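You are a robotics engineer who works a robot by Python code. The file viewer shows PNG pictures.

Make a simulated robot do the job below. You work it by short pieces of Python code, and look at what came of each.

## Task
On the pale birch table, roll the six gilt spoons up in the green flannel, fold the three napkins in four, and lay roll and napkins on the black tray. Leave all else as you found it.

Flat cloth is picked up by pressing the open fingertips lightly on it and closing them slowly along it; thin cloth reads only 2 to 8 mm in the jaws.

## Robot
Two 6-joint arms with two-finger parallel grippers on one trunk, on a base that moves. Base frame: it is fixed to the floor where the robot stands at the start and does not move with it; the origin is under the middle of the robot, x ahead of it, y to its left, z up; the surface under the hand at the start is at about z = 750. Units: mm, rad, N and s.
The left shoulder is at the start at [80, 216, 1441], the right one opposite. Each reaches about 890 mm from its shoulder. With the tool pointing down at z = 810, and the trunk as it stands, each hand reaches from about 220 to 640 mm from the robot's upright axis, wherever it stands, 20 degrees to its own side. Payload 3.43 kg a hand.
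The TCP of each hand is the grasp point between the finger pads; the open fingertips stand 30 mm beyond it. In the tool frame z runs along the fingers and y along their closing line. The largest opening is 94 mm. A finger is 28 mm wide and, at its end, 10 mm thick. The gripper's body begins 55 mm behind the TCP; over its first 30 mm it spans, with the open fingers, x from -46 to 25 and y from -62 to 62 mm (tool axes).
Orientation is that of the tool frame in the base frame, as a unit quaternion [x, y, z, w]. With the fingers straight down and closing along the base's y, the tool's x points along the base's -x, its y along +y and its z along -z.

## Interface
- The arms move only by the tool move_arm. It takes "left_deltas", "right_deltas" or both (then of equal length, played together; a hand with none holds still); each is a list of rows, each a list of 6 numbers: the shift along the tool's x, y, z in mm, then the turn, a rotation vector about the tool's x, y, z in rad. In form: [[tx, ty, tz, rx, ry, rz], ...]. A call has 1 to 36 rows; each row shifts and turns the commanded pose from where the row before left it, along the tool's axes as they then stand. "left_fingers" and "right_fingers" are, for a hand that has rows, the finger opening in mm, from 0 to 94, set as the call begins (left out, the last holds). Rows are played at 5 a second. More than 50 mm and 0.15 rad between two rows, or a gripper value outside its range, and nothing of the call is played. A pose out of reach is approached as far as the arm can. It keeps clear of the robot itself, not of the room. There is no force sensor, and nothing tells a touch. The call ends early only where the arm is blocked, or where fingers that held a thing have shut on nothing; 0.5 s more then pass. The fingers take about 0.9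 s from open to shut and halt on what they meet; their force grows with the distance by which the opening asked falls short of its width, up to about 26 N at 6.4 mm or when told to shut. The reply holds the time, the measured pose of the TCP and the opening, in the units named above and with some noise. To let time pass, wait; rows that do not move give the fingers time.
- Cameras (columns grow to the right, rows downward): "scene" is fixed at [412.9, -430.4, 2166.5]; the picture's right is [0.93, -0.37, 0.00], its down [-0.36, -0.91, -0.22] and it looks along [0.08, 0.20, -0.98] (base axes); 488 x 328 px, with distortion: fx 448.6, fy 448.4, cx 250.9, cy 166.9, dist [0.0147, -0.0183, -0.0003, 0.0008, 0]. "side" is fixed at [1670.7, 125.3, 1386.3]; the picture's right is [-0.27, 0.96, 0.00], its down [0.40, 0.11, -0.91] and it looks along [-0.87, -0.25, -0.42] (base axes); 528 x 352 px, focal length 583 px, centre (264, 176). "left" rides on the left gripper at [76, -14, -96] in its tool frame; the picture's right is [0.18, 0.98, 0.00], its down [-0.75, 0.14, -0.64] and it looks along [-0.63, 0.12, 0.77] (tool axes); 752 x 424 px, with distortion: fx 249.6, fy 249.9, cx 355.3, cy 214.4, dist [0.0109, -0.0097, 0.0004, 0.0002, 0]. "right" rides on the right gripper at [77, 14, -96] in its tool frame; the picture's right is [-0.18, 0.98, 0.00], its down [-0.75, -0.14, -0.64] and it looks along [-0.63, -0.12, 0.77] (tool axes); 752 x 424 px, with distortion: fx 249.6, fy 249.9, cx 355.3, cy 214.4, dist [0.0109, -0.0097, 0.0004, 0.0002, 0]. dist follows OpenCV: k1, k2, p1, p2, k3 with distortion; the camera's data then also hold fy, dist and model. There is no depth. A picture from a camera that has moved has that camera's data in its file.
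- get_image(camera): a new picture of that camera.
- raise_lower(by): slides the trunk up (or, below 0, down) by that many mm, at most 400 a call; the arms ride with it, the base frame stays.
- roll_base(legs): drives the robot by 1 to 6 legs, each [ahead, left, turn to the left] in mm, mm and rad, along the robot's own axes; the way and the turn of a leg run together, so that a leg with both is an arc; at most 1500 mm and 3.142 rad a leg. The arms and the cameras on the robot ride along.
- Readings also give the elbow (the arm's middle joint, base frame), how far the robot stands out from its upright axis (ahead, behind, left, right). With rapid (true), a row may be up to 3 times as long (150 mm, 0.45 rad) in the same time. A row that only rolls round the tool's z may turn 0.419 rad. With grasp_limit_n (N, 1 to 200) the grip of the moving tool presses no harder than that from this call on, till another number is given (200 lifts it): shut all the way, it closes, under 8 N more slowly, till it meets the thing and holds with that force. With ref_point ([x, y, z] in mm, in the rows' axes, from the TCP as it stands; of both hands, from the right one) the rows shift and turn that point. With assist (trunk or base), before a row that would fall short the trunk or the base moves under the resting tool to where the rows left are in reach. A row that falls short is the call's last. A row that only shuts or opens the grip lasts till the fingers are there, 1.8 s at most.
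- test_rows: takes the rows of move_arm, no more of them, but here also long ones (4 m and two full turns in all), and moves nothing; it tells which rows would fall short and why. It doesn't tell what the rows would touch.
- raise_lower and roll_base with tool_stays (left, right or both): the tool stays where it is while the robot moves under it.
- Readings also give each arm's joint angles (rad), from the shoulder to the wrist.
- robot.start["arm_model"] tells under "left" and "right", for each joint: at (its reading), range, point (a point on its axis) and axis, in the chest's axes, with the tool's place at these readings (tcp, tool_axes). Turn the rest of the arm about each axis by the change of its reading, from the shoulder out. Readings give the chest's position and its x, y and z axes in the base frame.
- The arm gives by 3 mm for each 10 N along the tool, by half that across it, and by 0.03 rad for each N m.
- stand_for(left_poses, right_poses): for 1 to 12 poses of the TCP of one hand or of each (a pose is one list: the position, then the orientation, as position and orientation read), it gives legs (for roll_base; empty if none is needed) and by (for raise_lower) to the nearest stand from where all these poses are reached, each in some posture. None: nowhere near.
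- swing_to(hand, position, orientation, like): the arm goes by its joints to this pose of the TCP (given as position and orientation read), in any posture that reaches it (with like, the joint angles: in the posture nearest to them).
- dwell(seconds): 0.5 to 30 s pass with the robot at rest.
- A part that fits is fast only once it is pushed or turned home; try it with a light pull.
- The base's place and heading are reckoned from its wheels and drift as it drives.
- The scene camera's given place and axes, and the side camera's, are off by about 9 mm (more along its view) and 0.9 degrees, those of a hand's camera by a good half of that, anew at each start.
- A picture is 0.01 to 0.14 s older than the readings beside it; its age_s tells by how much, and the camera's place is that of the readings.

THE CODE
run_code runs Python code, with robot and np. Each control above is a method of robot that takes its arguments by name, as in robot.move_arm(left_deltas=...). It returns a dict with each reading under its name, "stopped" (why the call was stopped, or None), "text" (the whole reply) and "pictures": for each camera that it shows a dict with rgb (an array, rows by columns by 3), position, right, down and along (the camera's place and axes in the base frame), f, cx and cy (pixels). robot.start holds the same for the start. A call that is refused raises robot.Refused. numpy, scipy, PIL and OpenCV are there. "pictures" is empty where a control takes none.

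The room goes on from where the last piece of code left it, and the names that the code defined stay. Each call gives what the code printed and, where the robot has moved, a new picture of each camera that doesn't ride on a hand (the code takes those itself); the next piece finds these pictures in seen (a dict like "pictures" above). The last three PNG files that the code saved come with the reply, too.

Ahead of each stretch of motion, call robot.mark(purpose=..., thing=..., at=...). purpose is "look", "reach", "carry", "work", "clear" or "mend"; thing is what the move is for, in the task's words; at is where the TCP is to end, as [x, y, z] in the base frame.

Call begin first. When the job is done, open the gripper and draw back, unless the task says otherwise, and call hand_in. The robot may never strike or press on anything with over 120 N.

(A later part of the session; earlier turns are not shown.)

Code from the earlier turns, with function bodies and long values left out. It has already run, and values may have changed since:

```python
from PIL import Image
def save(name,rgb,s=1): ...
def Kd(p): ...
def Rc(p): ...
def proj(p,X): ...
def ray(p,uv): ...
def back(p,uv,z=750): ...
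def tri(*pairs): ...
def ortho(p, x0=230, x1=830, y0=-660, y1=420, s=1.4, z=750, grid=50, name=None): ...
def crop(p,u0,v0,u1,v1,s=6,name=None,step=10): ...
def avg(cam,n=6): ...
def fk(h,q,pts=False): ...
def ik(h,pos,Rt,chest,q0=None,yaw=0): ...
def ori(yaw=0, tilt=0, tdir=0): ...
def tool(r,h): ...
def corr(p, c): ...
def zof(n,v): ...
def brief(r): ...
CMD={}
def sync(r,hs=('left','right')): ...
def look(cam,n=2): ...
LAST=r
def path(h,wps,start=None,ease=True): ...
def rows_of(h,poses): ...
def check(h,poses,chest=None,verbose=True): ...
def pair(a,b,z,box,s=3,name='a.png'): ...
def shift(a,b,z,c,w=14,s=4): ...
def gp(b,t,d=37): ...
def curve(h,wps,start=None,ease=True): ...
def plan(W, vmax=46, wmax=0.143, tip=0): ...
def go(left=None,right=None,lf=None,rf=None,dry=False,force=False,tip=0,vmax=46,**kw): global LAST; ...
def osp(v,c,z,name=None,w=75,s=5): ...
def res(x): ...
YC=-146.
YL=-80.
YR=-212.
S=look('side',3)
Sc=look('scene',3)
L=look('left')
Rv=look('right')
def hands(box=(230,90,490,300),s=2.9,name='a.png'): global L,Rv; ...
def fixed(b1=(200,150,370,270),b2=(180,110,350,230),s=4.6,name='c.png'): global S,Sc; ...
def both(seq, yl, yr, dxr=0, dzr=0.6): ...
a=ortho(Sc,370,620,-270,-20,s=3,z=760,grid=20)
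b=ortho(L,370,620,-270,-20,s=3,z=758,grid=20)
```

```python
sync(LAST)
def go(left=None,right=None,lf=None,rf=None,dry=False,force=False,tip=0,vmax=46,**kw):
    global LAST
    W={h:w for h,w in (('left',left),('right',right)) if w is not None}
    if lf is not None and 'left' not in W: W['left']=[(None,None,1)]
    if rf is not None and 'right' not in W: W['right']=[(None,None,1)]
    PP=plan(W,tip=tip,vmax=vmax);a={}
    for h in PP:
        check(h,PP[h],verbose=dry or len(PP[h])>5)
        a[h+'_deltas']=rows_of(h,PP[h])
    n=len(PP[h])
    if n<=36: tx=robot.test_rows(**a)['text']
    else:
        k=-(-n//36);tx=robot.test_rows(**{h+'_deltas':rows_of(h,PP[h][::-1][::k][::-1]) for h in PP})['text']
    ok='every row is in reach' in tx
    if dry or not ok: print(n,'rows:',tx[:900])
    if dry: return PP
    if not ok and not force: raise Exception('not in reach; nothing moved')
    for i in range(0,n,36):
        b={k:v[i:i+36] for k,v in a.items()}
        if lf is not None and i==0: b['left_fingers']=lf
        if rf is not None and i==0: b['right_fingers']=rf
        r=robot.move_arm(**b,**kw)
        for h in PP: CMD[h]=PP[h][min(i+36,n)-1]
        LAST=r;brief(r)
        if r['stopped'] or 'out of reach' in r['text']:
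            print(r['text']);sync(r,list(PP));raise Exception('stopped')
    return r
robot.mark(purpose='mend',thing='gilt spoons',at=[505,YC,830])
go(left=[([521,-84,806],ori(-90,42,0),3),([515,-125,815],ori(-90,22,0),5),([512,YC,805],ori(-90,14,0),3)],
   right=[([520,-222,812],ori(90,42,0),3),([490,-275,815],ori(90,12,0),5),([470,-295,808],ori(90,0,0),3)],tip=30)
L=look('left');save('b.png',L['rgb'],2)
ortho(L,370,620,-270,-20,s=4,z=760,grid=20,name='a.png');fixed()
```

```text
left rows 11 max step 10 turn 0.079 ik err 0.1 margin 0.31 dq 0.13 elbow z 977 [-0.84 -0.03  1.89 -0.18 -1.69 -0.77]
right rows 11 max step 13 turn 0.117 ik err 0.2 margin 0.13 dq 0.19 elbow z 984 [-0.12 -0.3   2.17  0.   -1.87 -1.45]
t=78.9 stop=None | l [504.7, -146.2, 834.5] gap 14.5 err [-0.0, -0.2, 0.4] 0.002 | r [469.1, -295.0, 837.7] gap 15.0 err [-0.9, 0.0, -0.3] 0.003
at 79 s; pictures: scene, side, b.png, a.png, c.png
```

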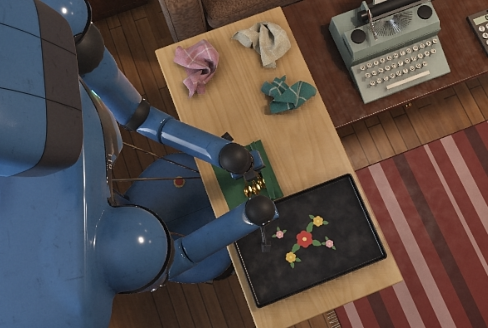

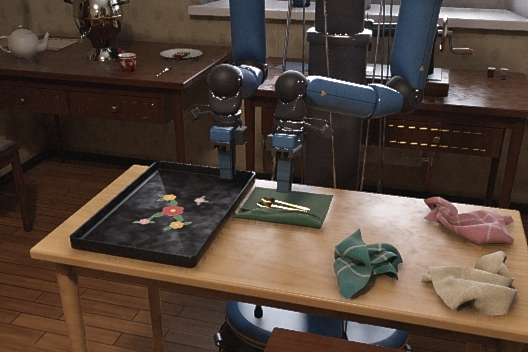

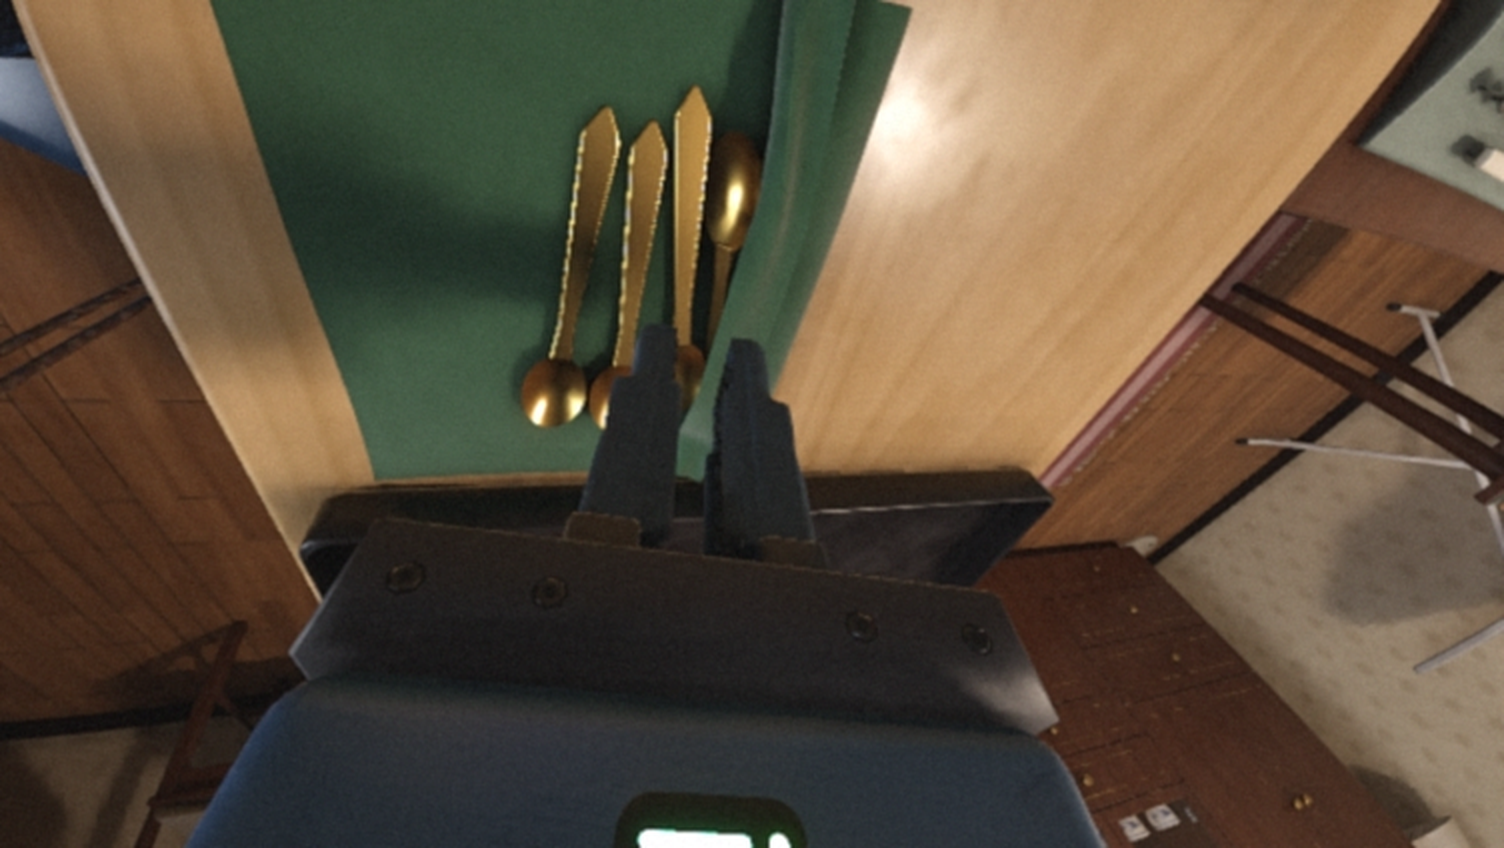

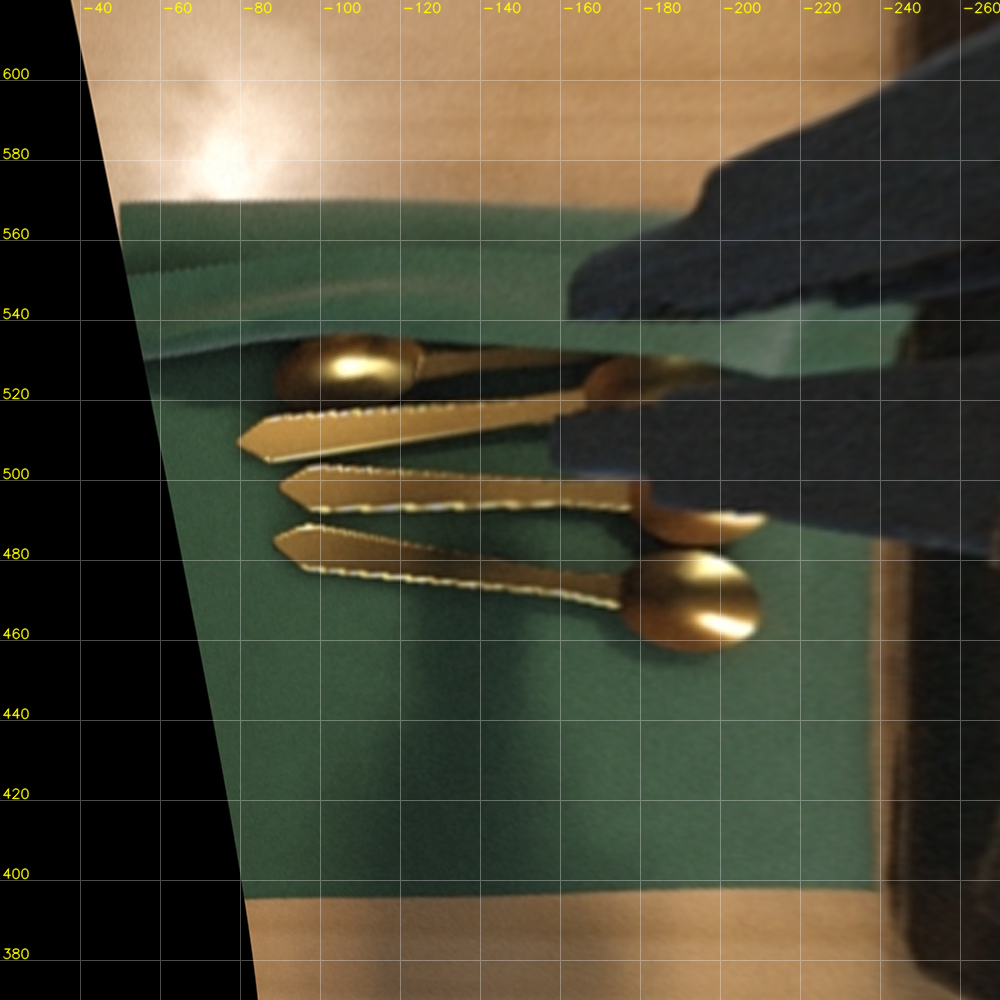

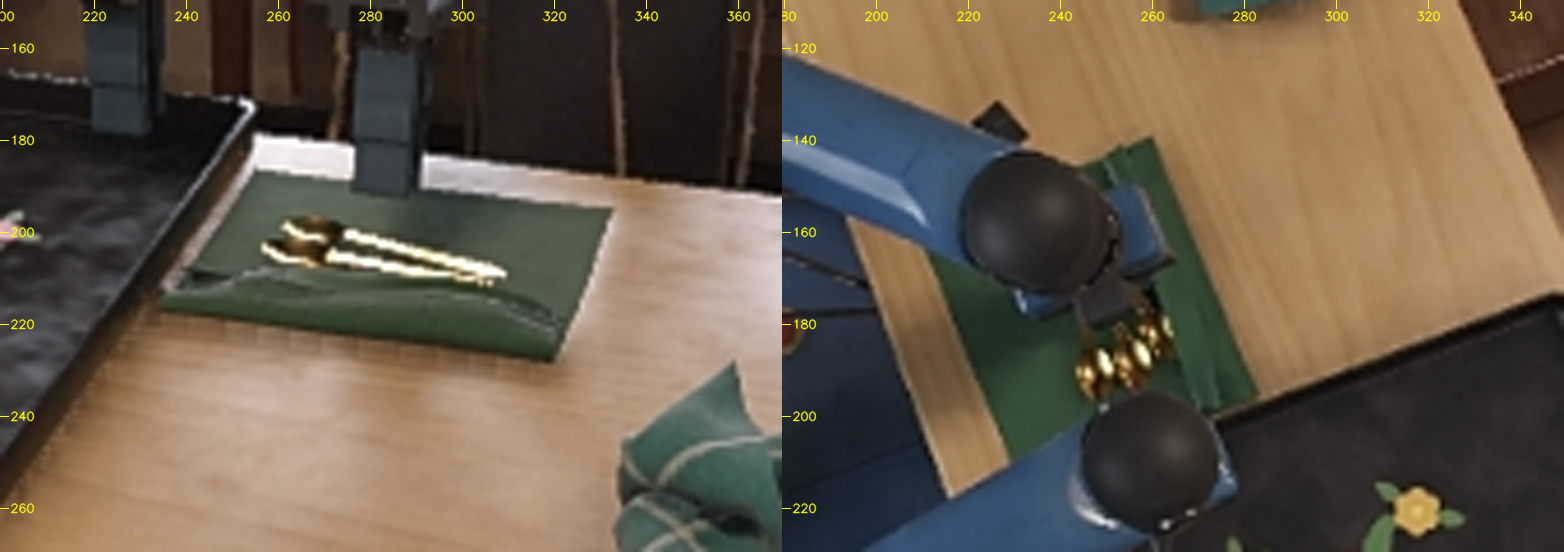

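```python
robot.mark(purpose='mend',thing='green flannel',at=[541,-64,805])
go(left=[([535,-80,826],ori(-90),4),([541,-64,806],None,3)],
   right=[([515,-255,832],None,4),([535,-228,812],None,3)],lf=0,rf=0)
hands((200,60,520,290),2.4);fixed()
a=ortho(L,480,600,-130,-10,s=6,z=756,grid=10);b=ortho(Rv,480,600,-280,-160,s=6,z=756,grid=10)
Image.fromarray(np.hstack([a,b])).save('b.png')
```

```text
left rows 7 max step 25 turn 0.084 ik err 0.2 margin 0.16 dq 0.10 elbow z 978 [-0.5   0.    1.78  0.   -1.79 -1.07]
right rows 7 max step 20 turn 0.000 ik err 0.1 margin 0.13 dq 0.05 elbow z 977 [-0.3  -0.09  1.91  0.   -1.81 -1.27]
t=80.7 stop=None | l [540.5, -64.4, 805.9] gap 0.0 err [-0.5, -0.4, -0.1] 0.004 | r [535.2, -228.1, 811.4] gap 0.0 err [0.2, -0.1, -0.6] 0.003
at 81 s; pictures: scene, side, a.png, c.png, b.png
```

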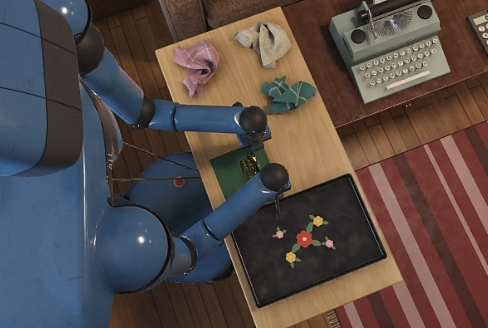

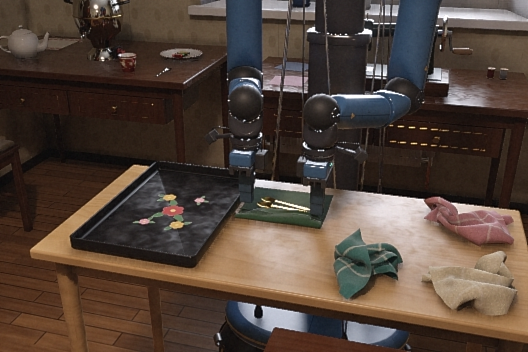

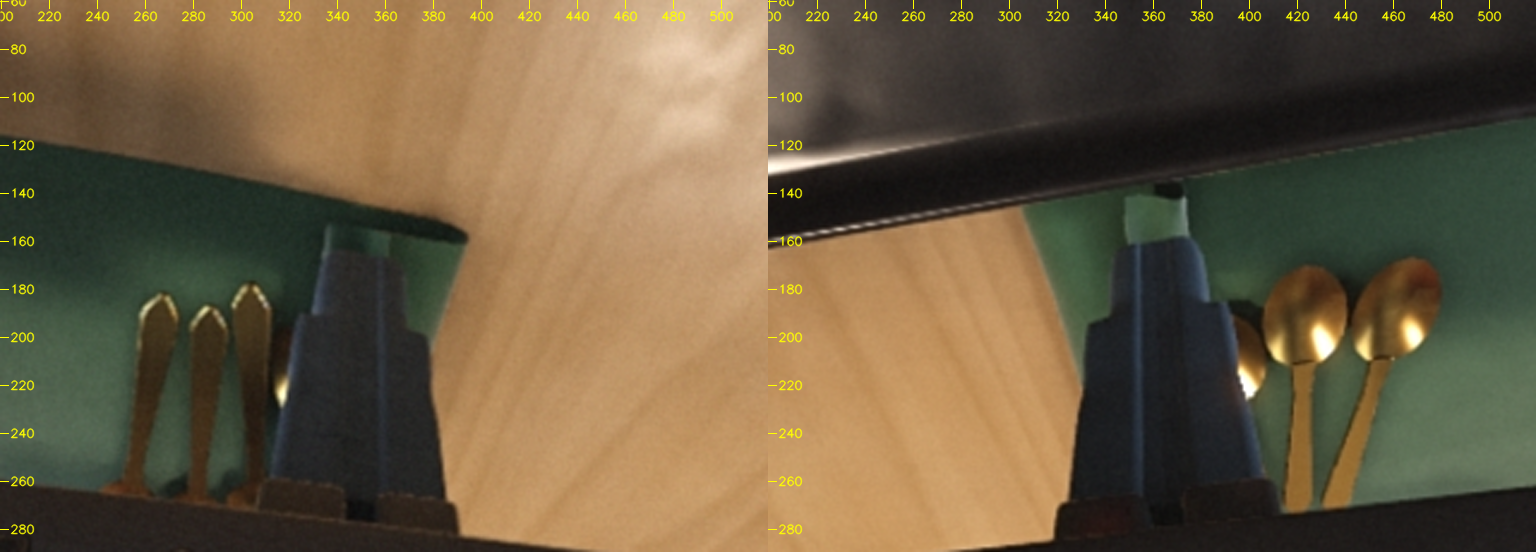

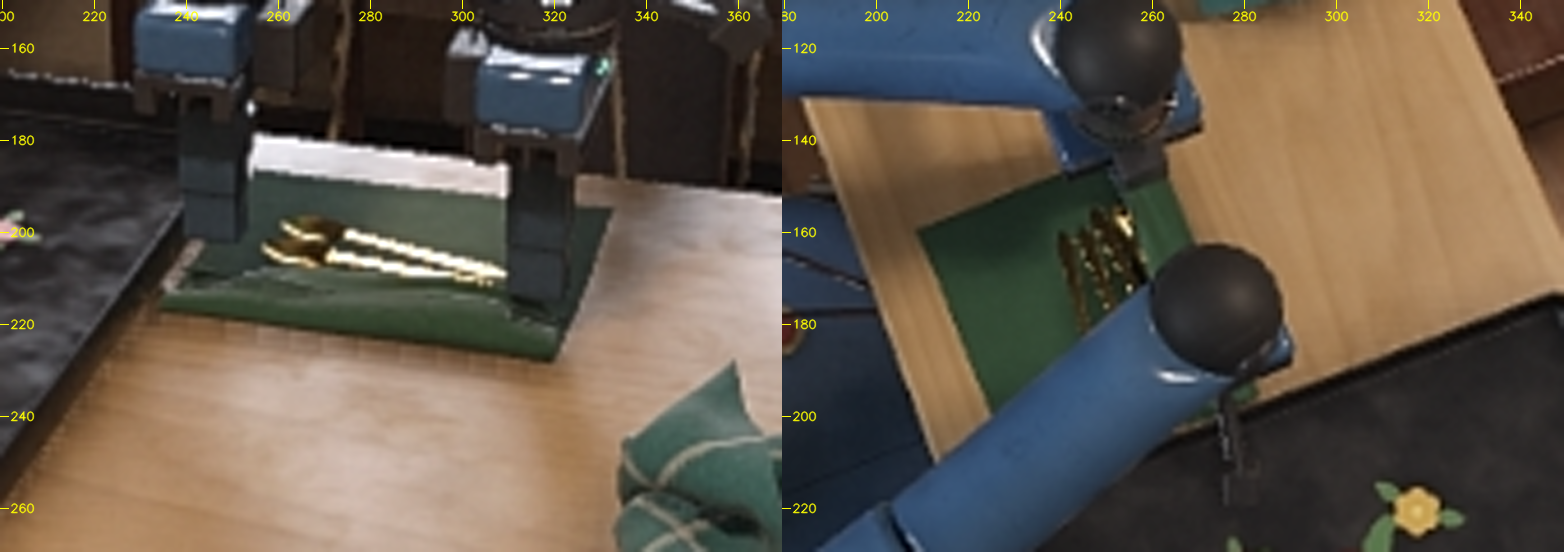

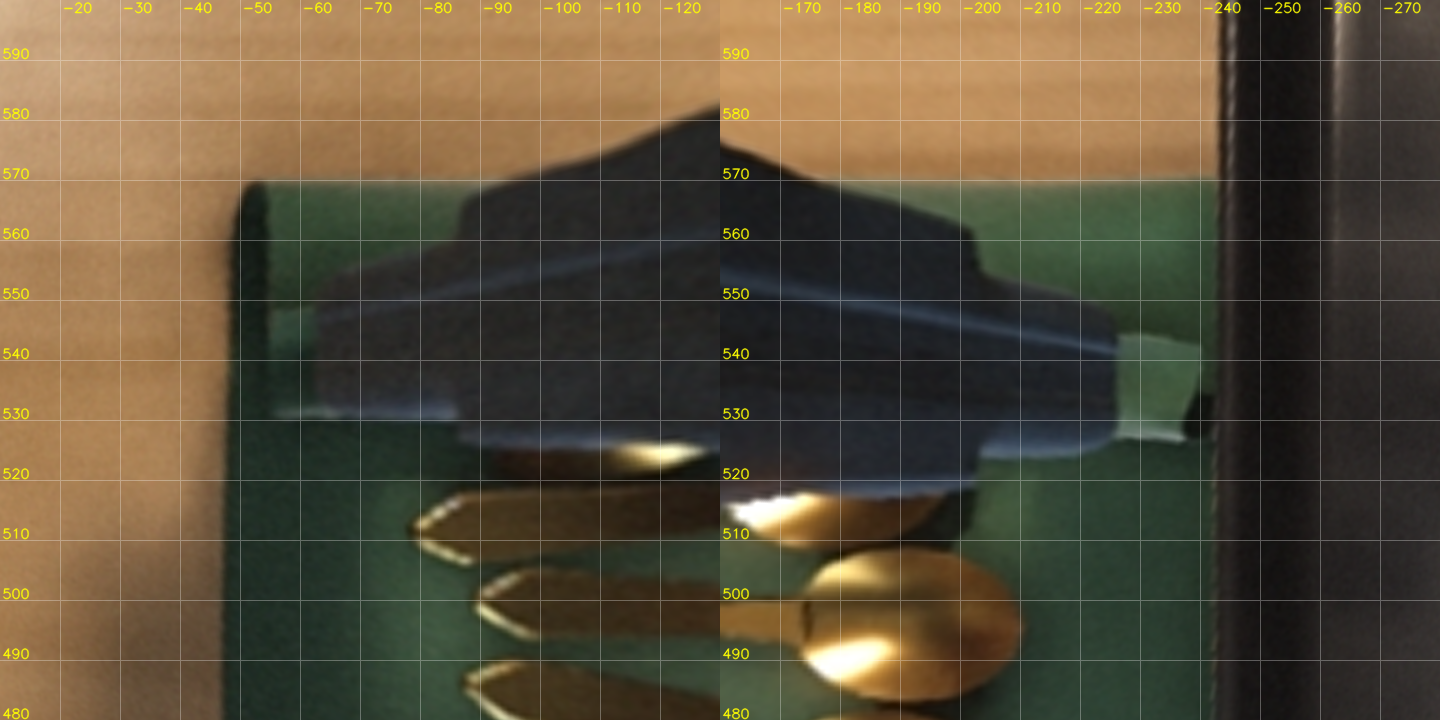

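```python
go(left=[([539,-62,790],None,2),([539,-62,782.7],None,2)],right=[([535,-229,791],None,3),([535,-229,783.2],None,2)])
go(left=[([562,-62,782.3],None,4),([590,-61,780.5],None,4)],right=[([558,-229,782.8],None,4),([586,-230,781],None,4)])
hands((200,60,520,290),2.4);fixed()
a=ortho(L,500,640,-140,-10,s=5.5,z=754,grid=10);b=ortho(Rv,500,640,-280,-150,s=5.5,z=754,grid=10)
Image.fromarray(np.hstack([a,b])).save('b.png')
```

```text
t=82.1 stop=None | l [538.3, -62.0, 783.1] gap 0.0 err [-0.7, 0.0, 0.4] 0.004 | r [534.4, -229.3, 782.4] gap 0.0 err [-0.6, -0.3, -0.8] 0.003
left rows 8 max step 9 turn 0.000 ik err 0.1 margin 0.29 dq 0.03 elbow z 979 [-0.44  0.12  1.57 -0.   -1.69 -1.14]
right rows 8 max step 9 turn 0.000 ik err 0.1 margin 0.28 dq 0.03 elbow z 977 [-0.26  0.03  1.67  0.   -1.71 -1.31]
t=84.0 stop=None | l [588.9, -61.2, 782.2] gap 0.0 err [-1.1, -0.2, 1.7] 0.004 | r [585.2, -229.9, 782.1] gap 0.0 err [-0.8, 0.1, 1.1] 0.003
at 84 s; pictures: scene, side, a.png, c.png, b.png
```

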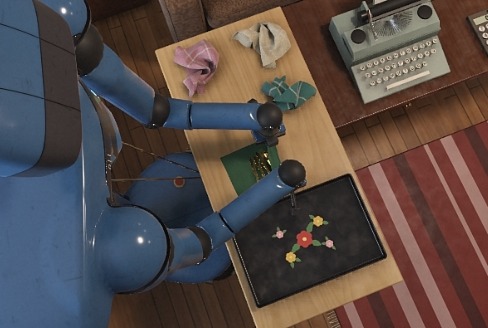

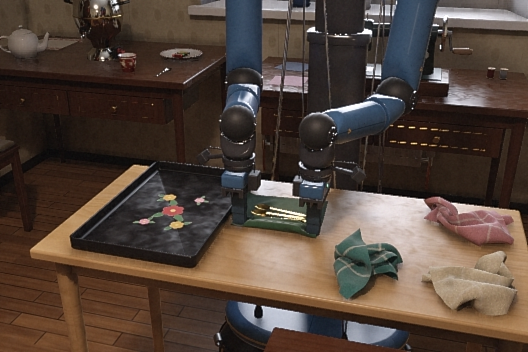

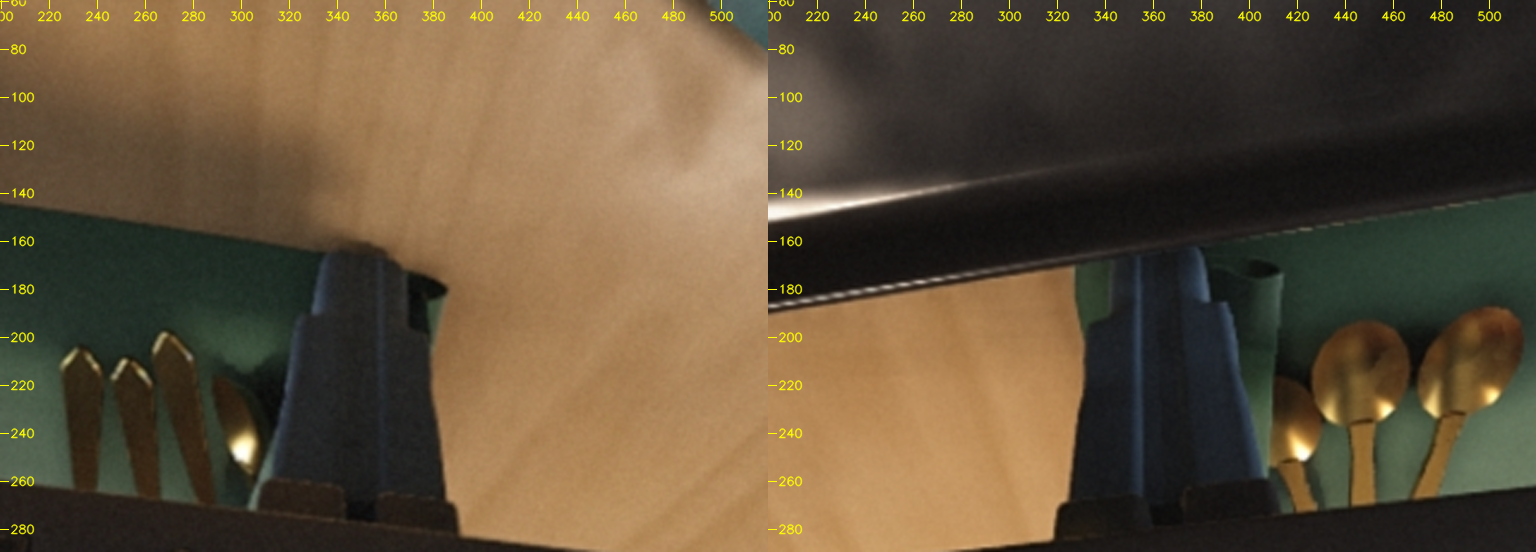

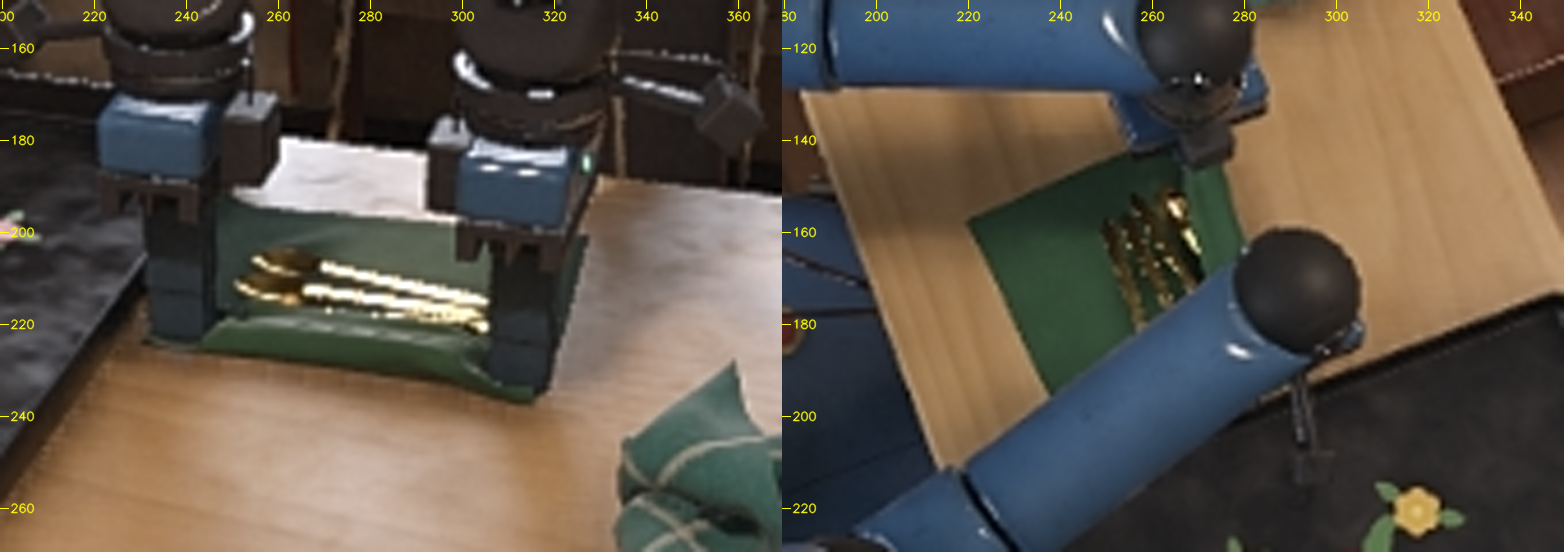

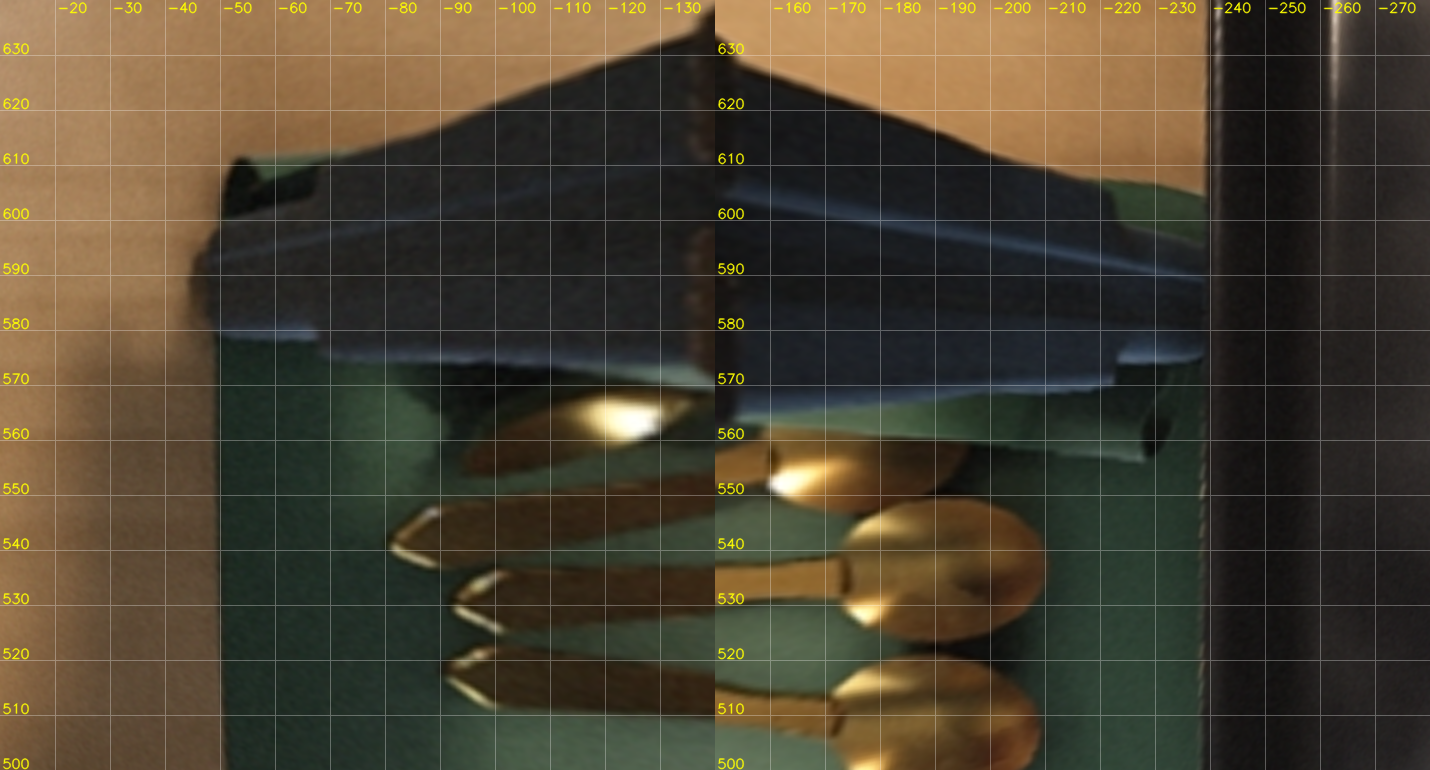

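```python
robot.mark(purpose='mend',thing='green flannel',at=[584,-62,782.5])
go(left=[([589,-61,794],None,2)],right=[([586,-229,794],None,2)])
go(left=[([584,-63,793],None,2)],right=[([563,-229,794],None,3)],lf=26,rf=28)
hands((200,60,520,290),2.4);fixed()
a=ortho(L,520,640,-130,-10,s=6,z=755,grid=10);b=ortho(Rv,520,640,-280,-160,s=6,z=755,grid=10)
Image.fromarray(np.hstack([a,b])).save('b.png')
```

```text
t=84.9 stop=None | l [588.1, -60.5, 793.9] gap 0.0 err [-0.9, 0.5, -0.1] 0.004 | r [585.4, -229.6, 793.5] gap 0.0 err [-0.6, -0.6, -0.5] 0.002
t=85.8 stop=None | l [584.0, -63.3, 793.2] gap 26.0 err [0.0, -0.3, 0.2] 0.004 | r [562.8, -229.4, 793.6] gap 28.0 err [-0.2, -0.4, -0.4] 0.003
at 86 s; pictures: scene, side, a.png, c.png, b.png
```

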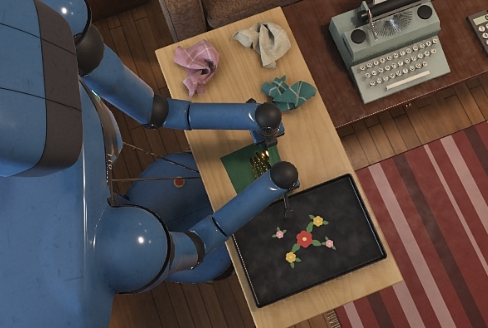

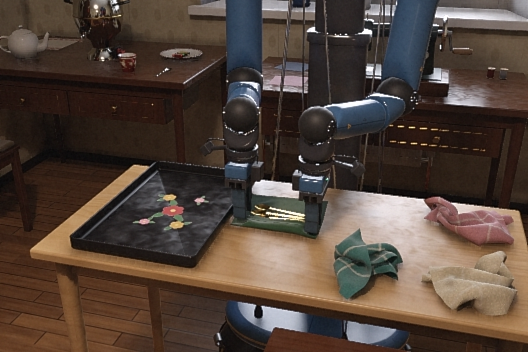

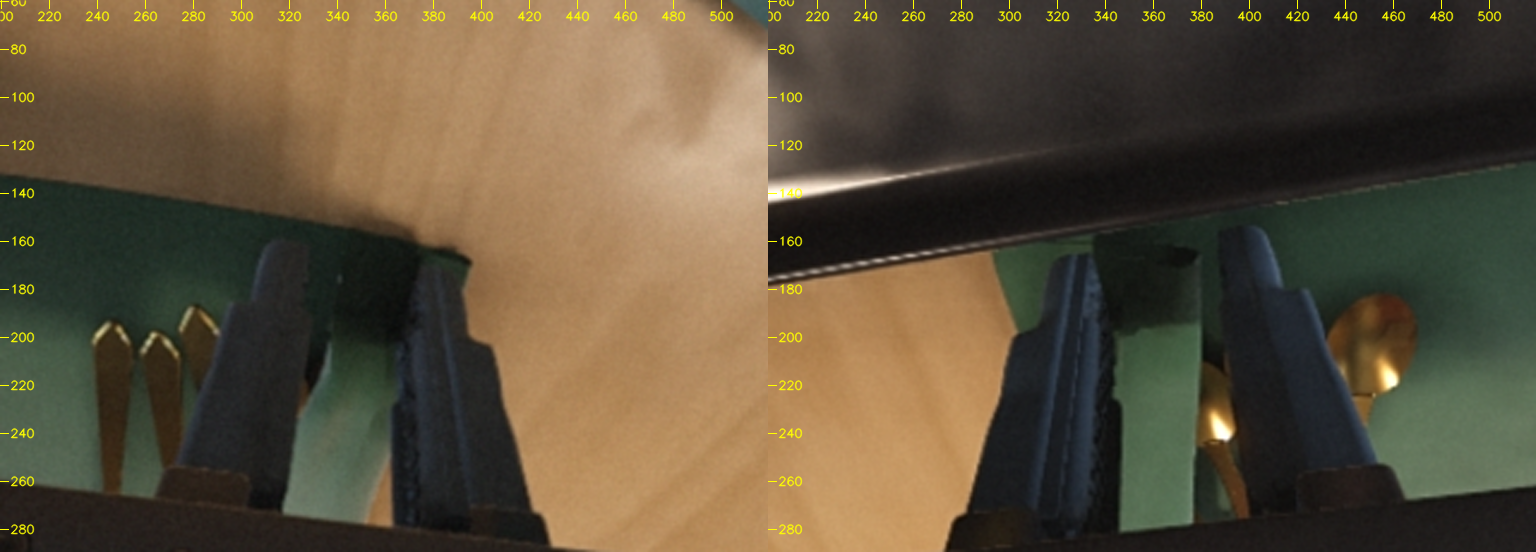

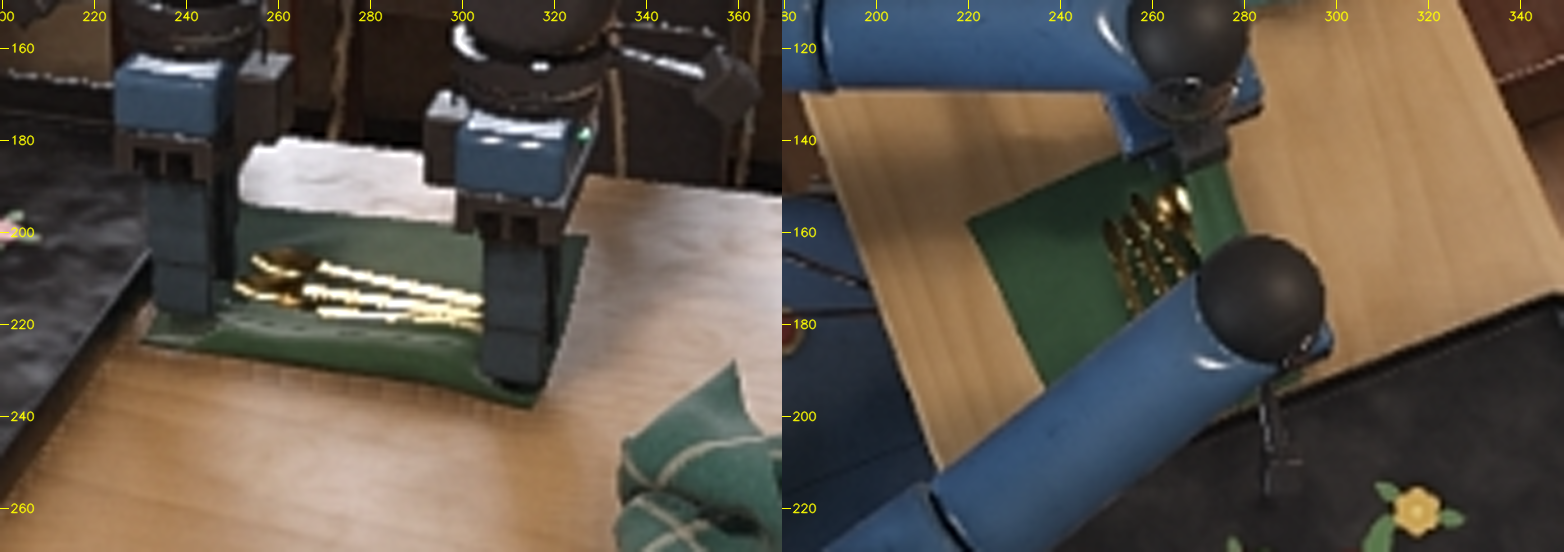

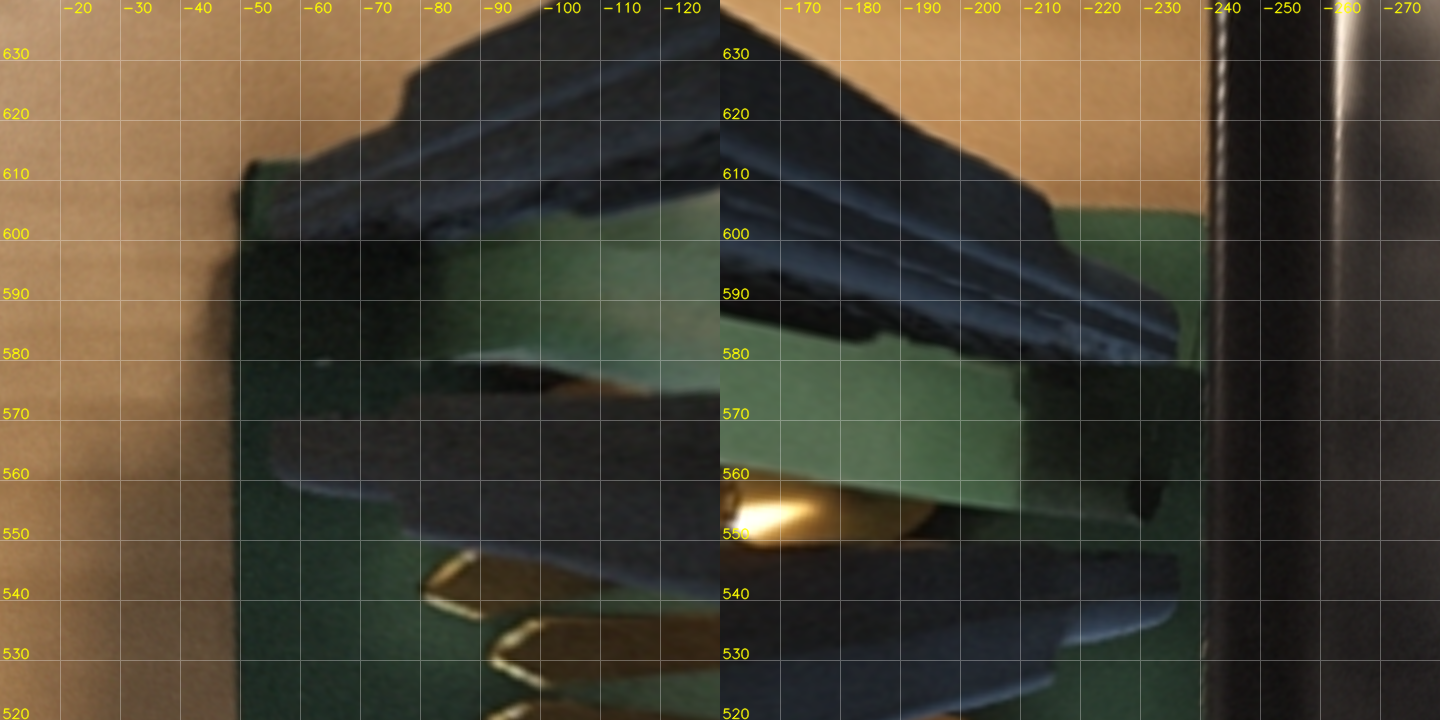

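```python
go(left=[([585,-65,782.5],None,3)],right=[([563,-227,783],None,3)])
go(lf=0,rf=0,grasp_limit_n=7)
go(left=[([590,-65,800],None,3),([604,-65,812],None,3)],right=[([574,-227,800],None,3),([594,-227,810],None,3)])
hands((200,60,520,290),2.4);fixed()
```

```text
t=86.6 stop=None | l [585.0, -65.1, 783.1] gap 26.0 err [0.0, -0.1, 0.6] 0.004 | r [562.5, -227.2, 782.7] gap 28.0 err [-0.5, -0.2, -0.3] 0.004
t=88.6 stop=None | l [585.6, -65.0, 783.9] gap 2.2 err [0.6, 0.0, 1.4] 0.003 | r [562.5, -226.8, 782.1] gap 2.2 err [-0.5, 0.2, -0.9] 0.005
left rows 6 max step 8 turn 0.000 ik err 0.1 margin 0.23 dq 0.02 elbow z 985 [-0.43  0.16  1.61 -0.   -1.77 -1.14]
right rows 6 max step 9 turn 0.000 ik err 0.1 margin 0.22 dq 0.02 elbow z 978 [-0.26  0.06  1.73  0.   -1.79 -1.31]
t=90.3 stop=None | l [604.4, -64.8, 812.0] gap 2.2 err [0.4, 0.2, 0.0] 0.004 | r [593.2, -227.6, 809.3] gap 2.2 err [-0.8, -0.6, -0.7] 0.004
at 90 s; pictures: scene, side, a.png, c.png
```

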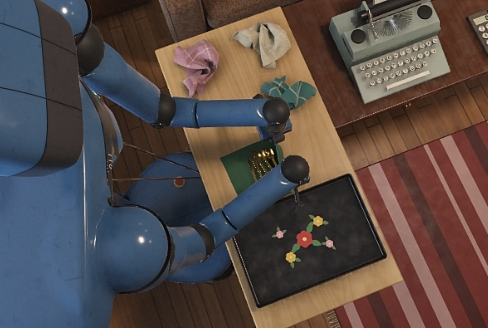

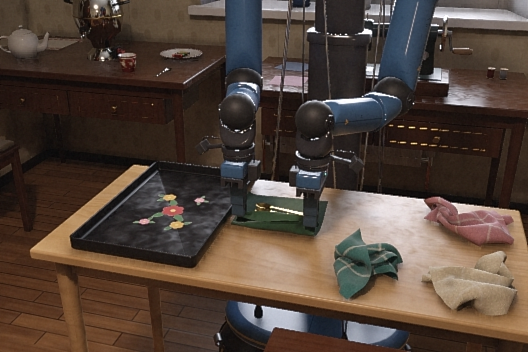

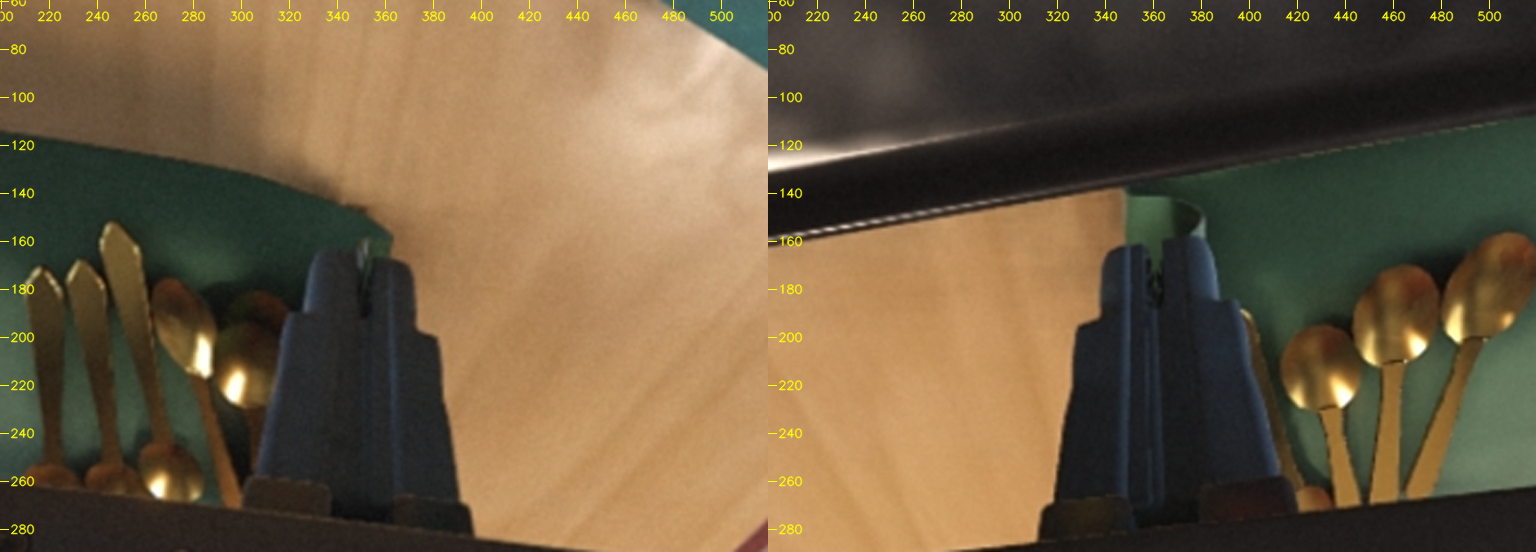

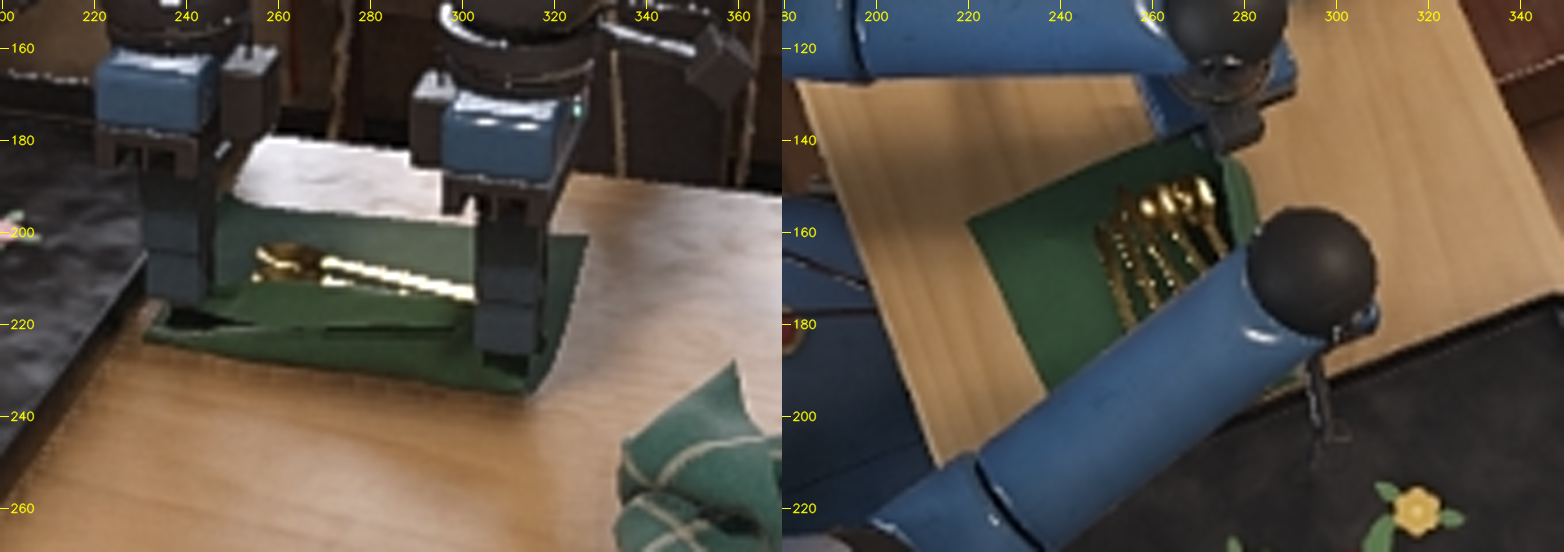

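```python
go(left=[([630,-65,806],None,3),([651,-65,795],None,3),([644,-65,783],None,3),([644,-65,781],None,1)],
   right=[([625,-227,810],None,3),([648,-227,802],None,3),([636,-227,784],None,3),([636,-227,781.6],None,1)])
hands((200,60,520,290),2.4,'b.png')
go(lf=24,rf=28,grasp_limit_n=200)
go(left=[([655,-65,781],None,3),([657,-65,794],None,3)],right=[([649,-227,781.6],None,3),([651,-227,795],None,3)])
hands((200,60,520,290),2.4);fixed()
```

```text
left rows 10 max step 11 turn 0.000 ik err 0.2 margin 0.24 dq 0.04 elbow z 990 [-0.4   0.26  1.38 -0.   -1.64 -1.18]
right rows 10 max step 13 turn 0.000 ik err 0.2 margin 0.22 dq 0.04 elbow z 983 [-0.23  0.17  1.5   0.   -1.68 -1.34]
t=92.8 stop=None | l [644.6, -64.8, 782.6] gap 2.2 err [0.6, 0.2, 1.6] 0.000 | r [635.0, -227.2, 781.6] gap 2.2 err [-1.0, -0.2, 0.0] 0.004
t=93.5 stop=None | l [643.7, -64.5, 781.3] gap 24.2 err [-0.3, 0.5, 0.3] 0.000 | r [635.4, -227.2, 781.4] gap 28.0 err [-0.6, -0.2, -0.2] 0.005
left rows 6 max step 6 turn 0.000 ik err 0.1 margin 0.34 dq 0.02 elbow z 1002 [-0.38  0.3   1.37 -0.   -1.67 -1.19]
right rows 6 max step 6 turn 0.000 ik err 0.1 margin 0.30 dq 0.02 elbow z 991 [-0.22  0.21  1.49  0.   -1.7  -1.34]
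t=95.1 stop=None | l [656.6, -65.4, 794.1] gap 24.2 err [-0.4, -0.4, 0.1] 0.003 | r [650.3, -227.8, 794.2] gap 28.2 err [-0.7, -0.8, -0.8] 0.004
at 95 s; pictures: scene, side, b.png, a.png, c.png
```

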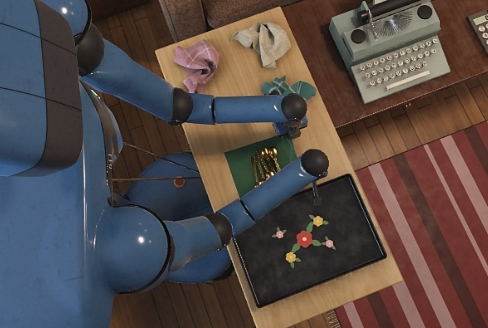

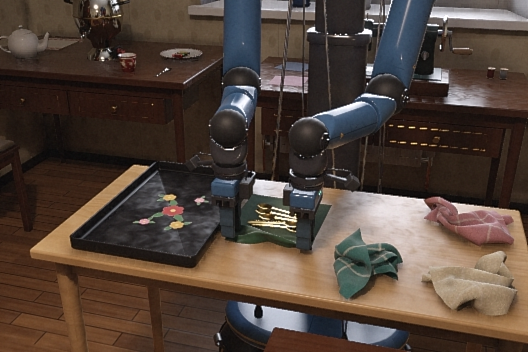

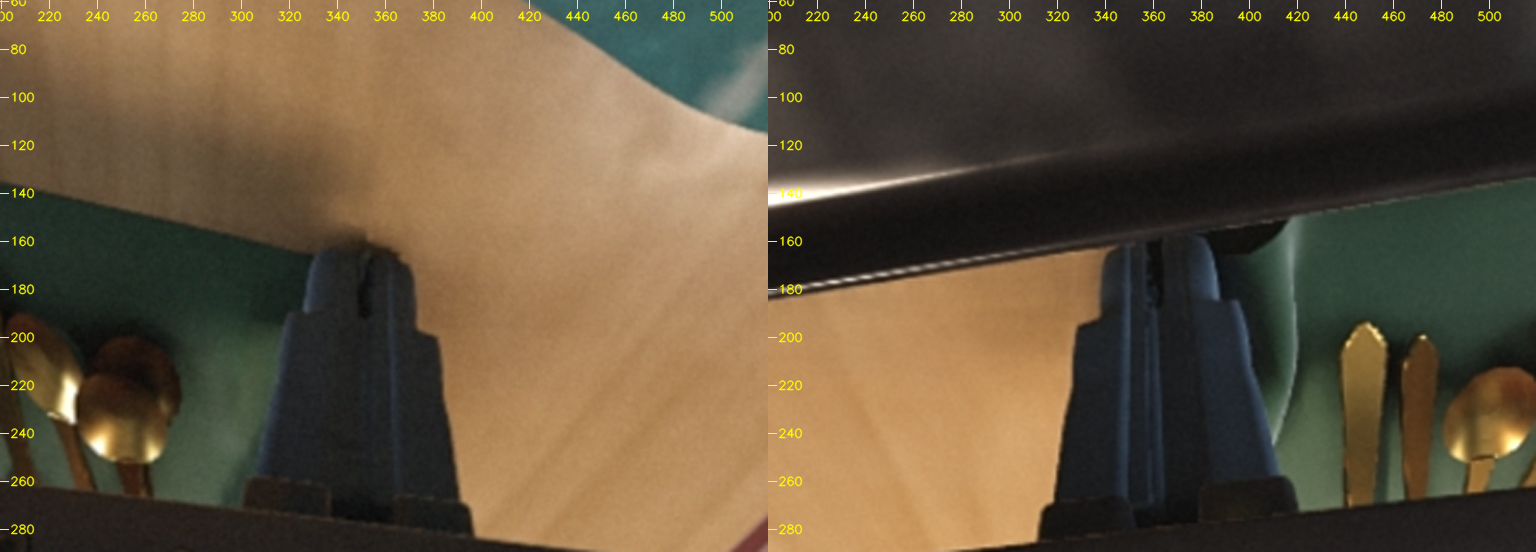

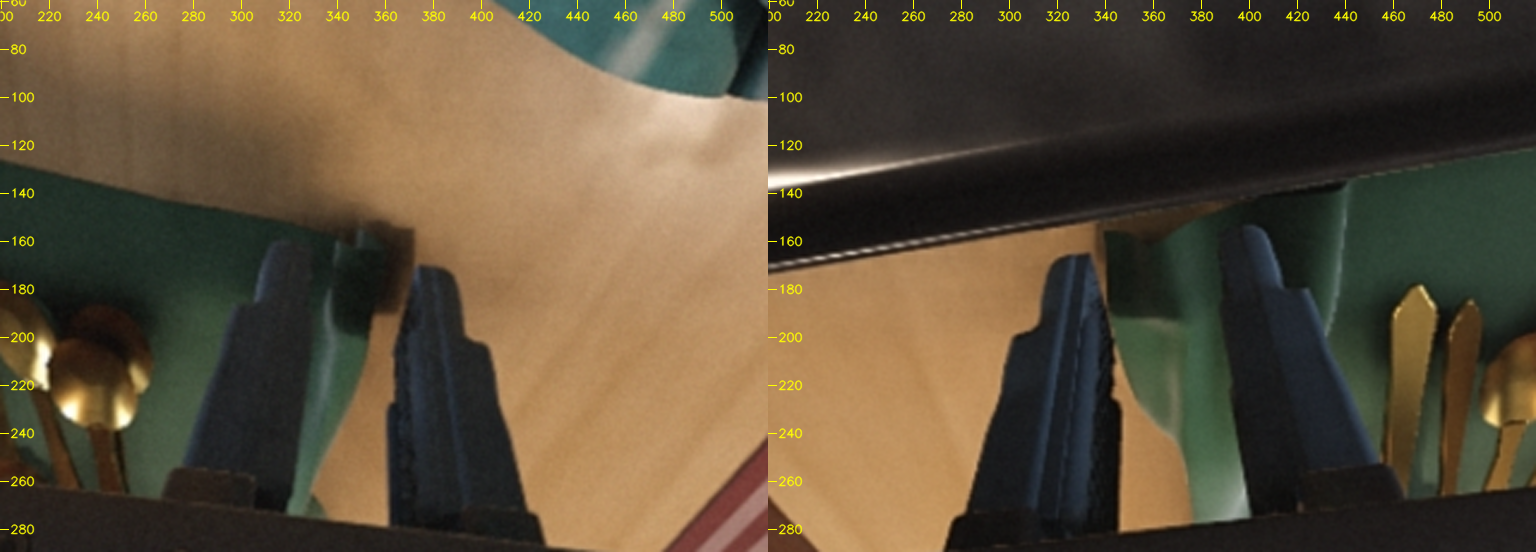

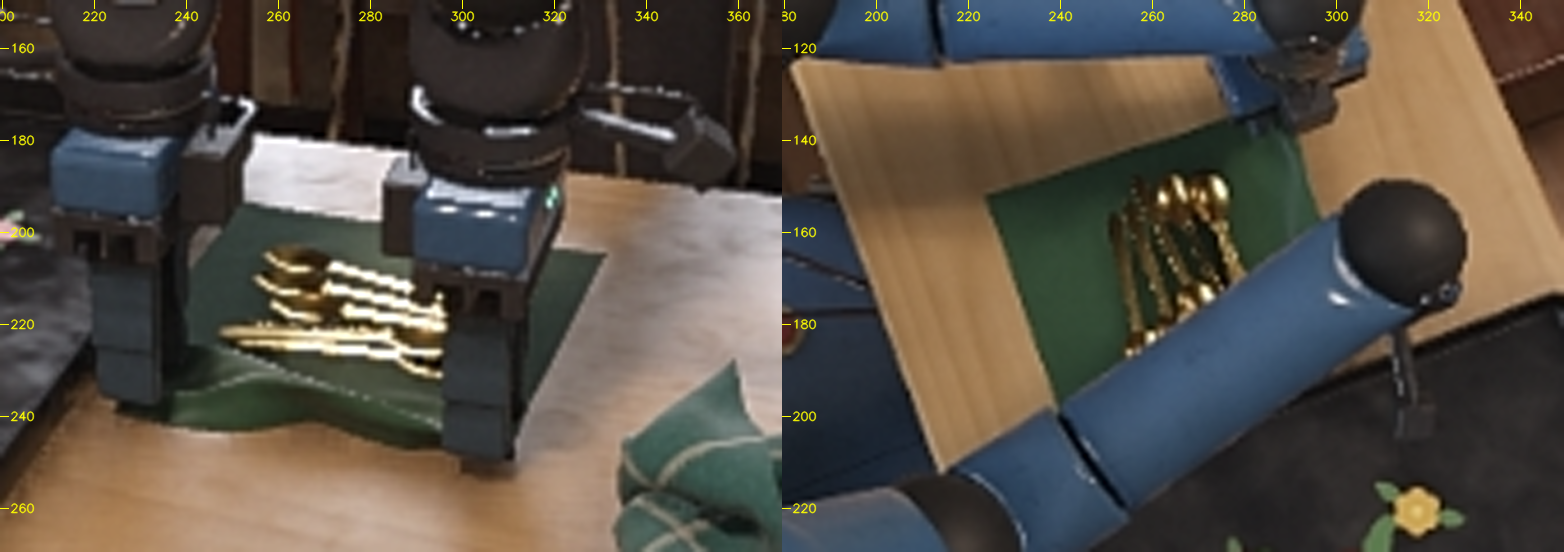

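```python
a=ortho(Sc,420,720,-280,0,s=2.7,z=752,grid=20);b=ortho(S,420,720,-280,0,s=2.7,z=752,grid=20)
Image.fromarray(np.hstack([a,b])).save('a.png')
a=ortho(L,420,720,-280,0,s=2.7,z=753,grid=20);b=ortho(Rv,420,720,-280,0,s=2.7,z=753,grid=20)
Image.fromarray(np.hstack([a,b])).save('b.png')
def bright(im,g=.6): return (255*(im/255.)**g).astype(np.uint8)
Image.fromarray(bright(np.hstack([crop(L,290,130,410,280,6),crop(Rv,320,120,460,270,6)]))).save('c.png')
```

```text
at 95 s; pictures: a.png, b.png, c.png
```

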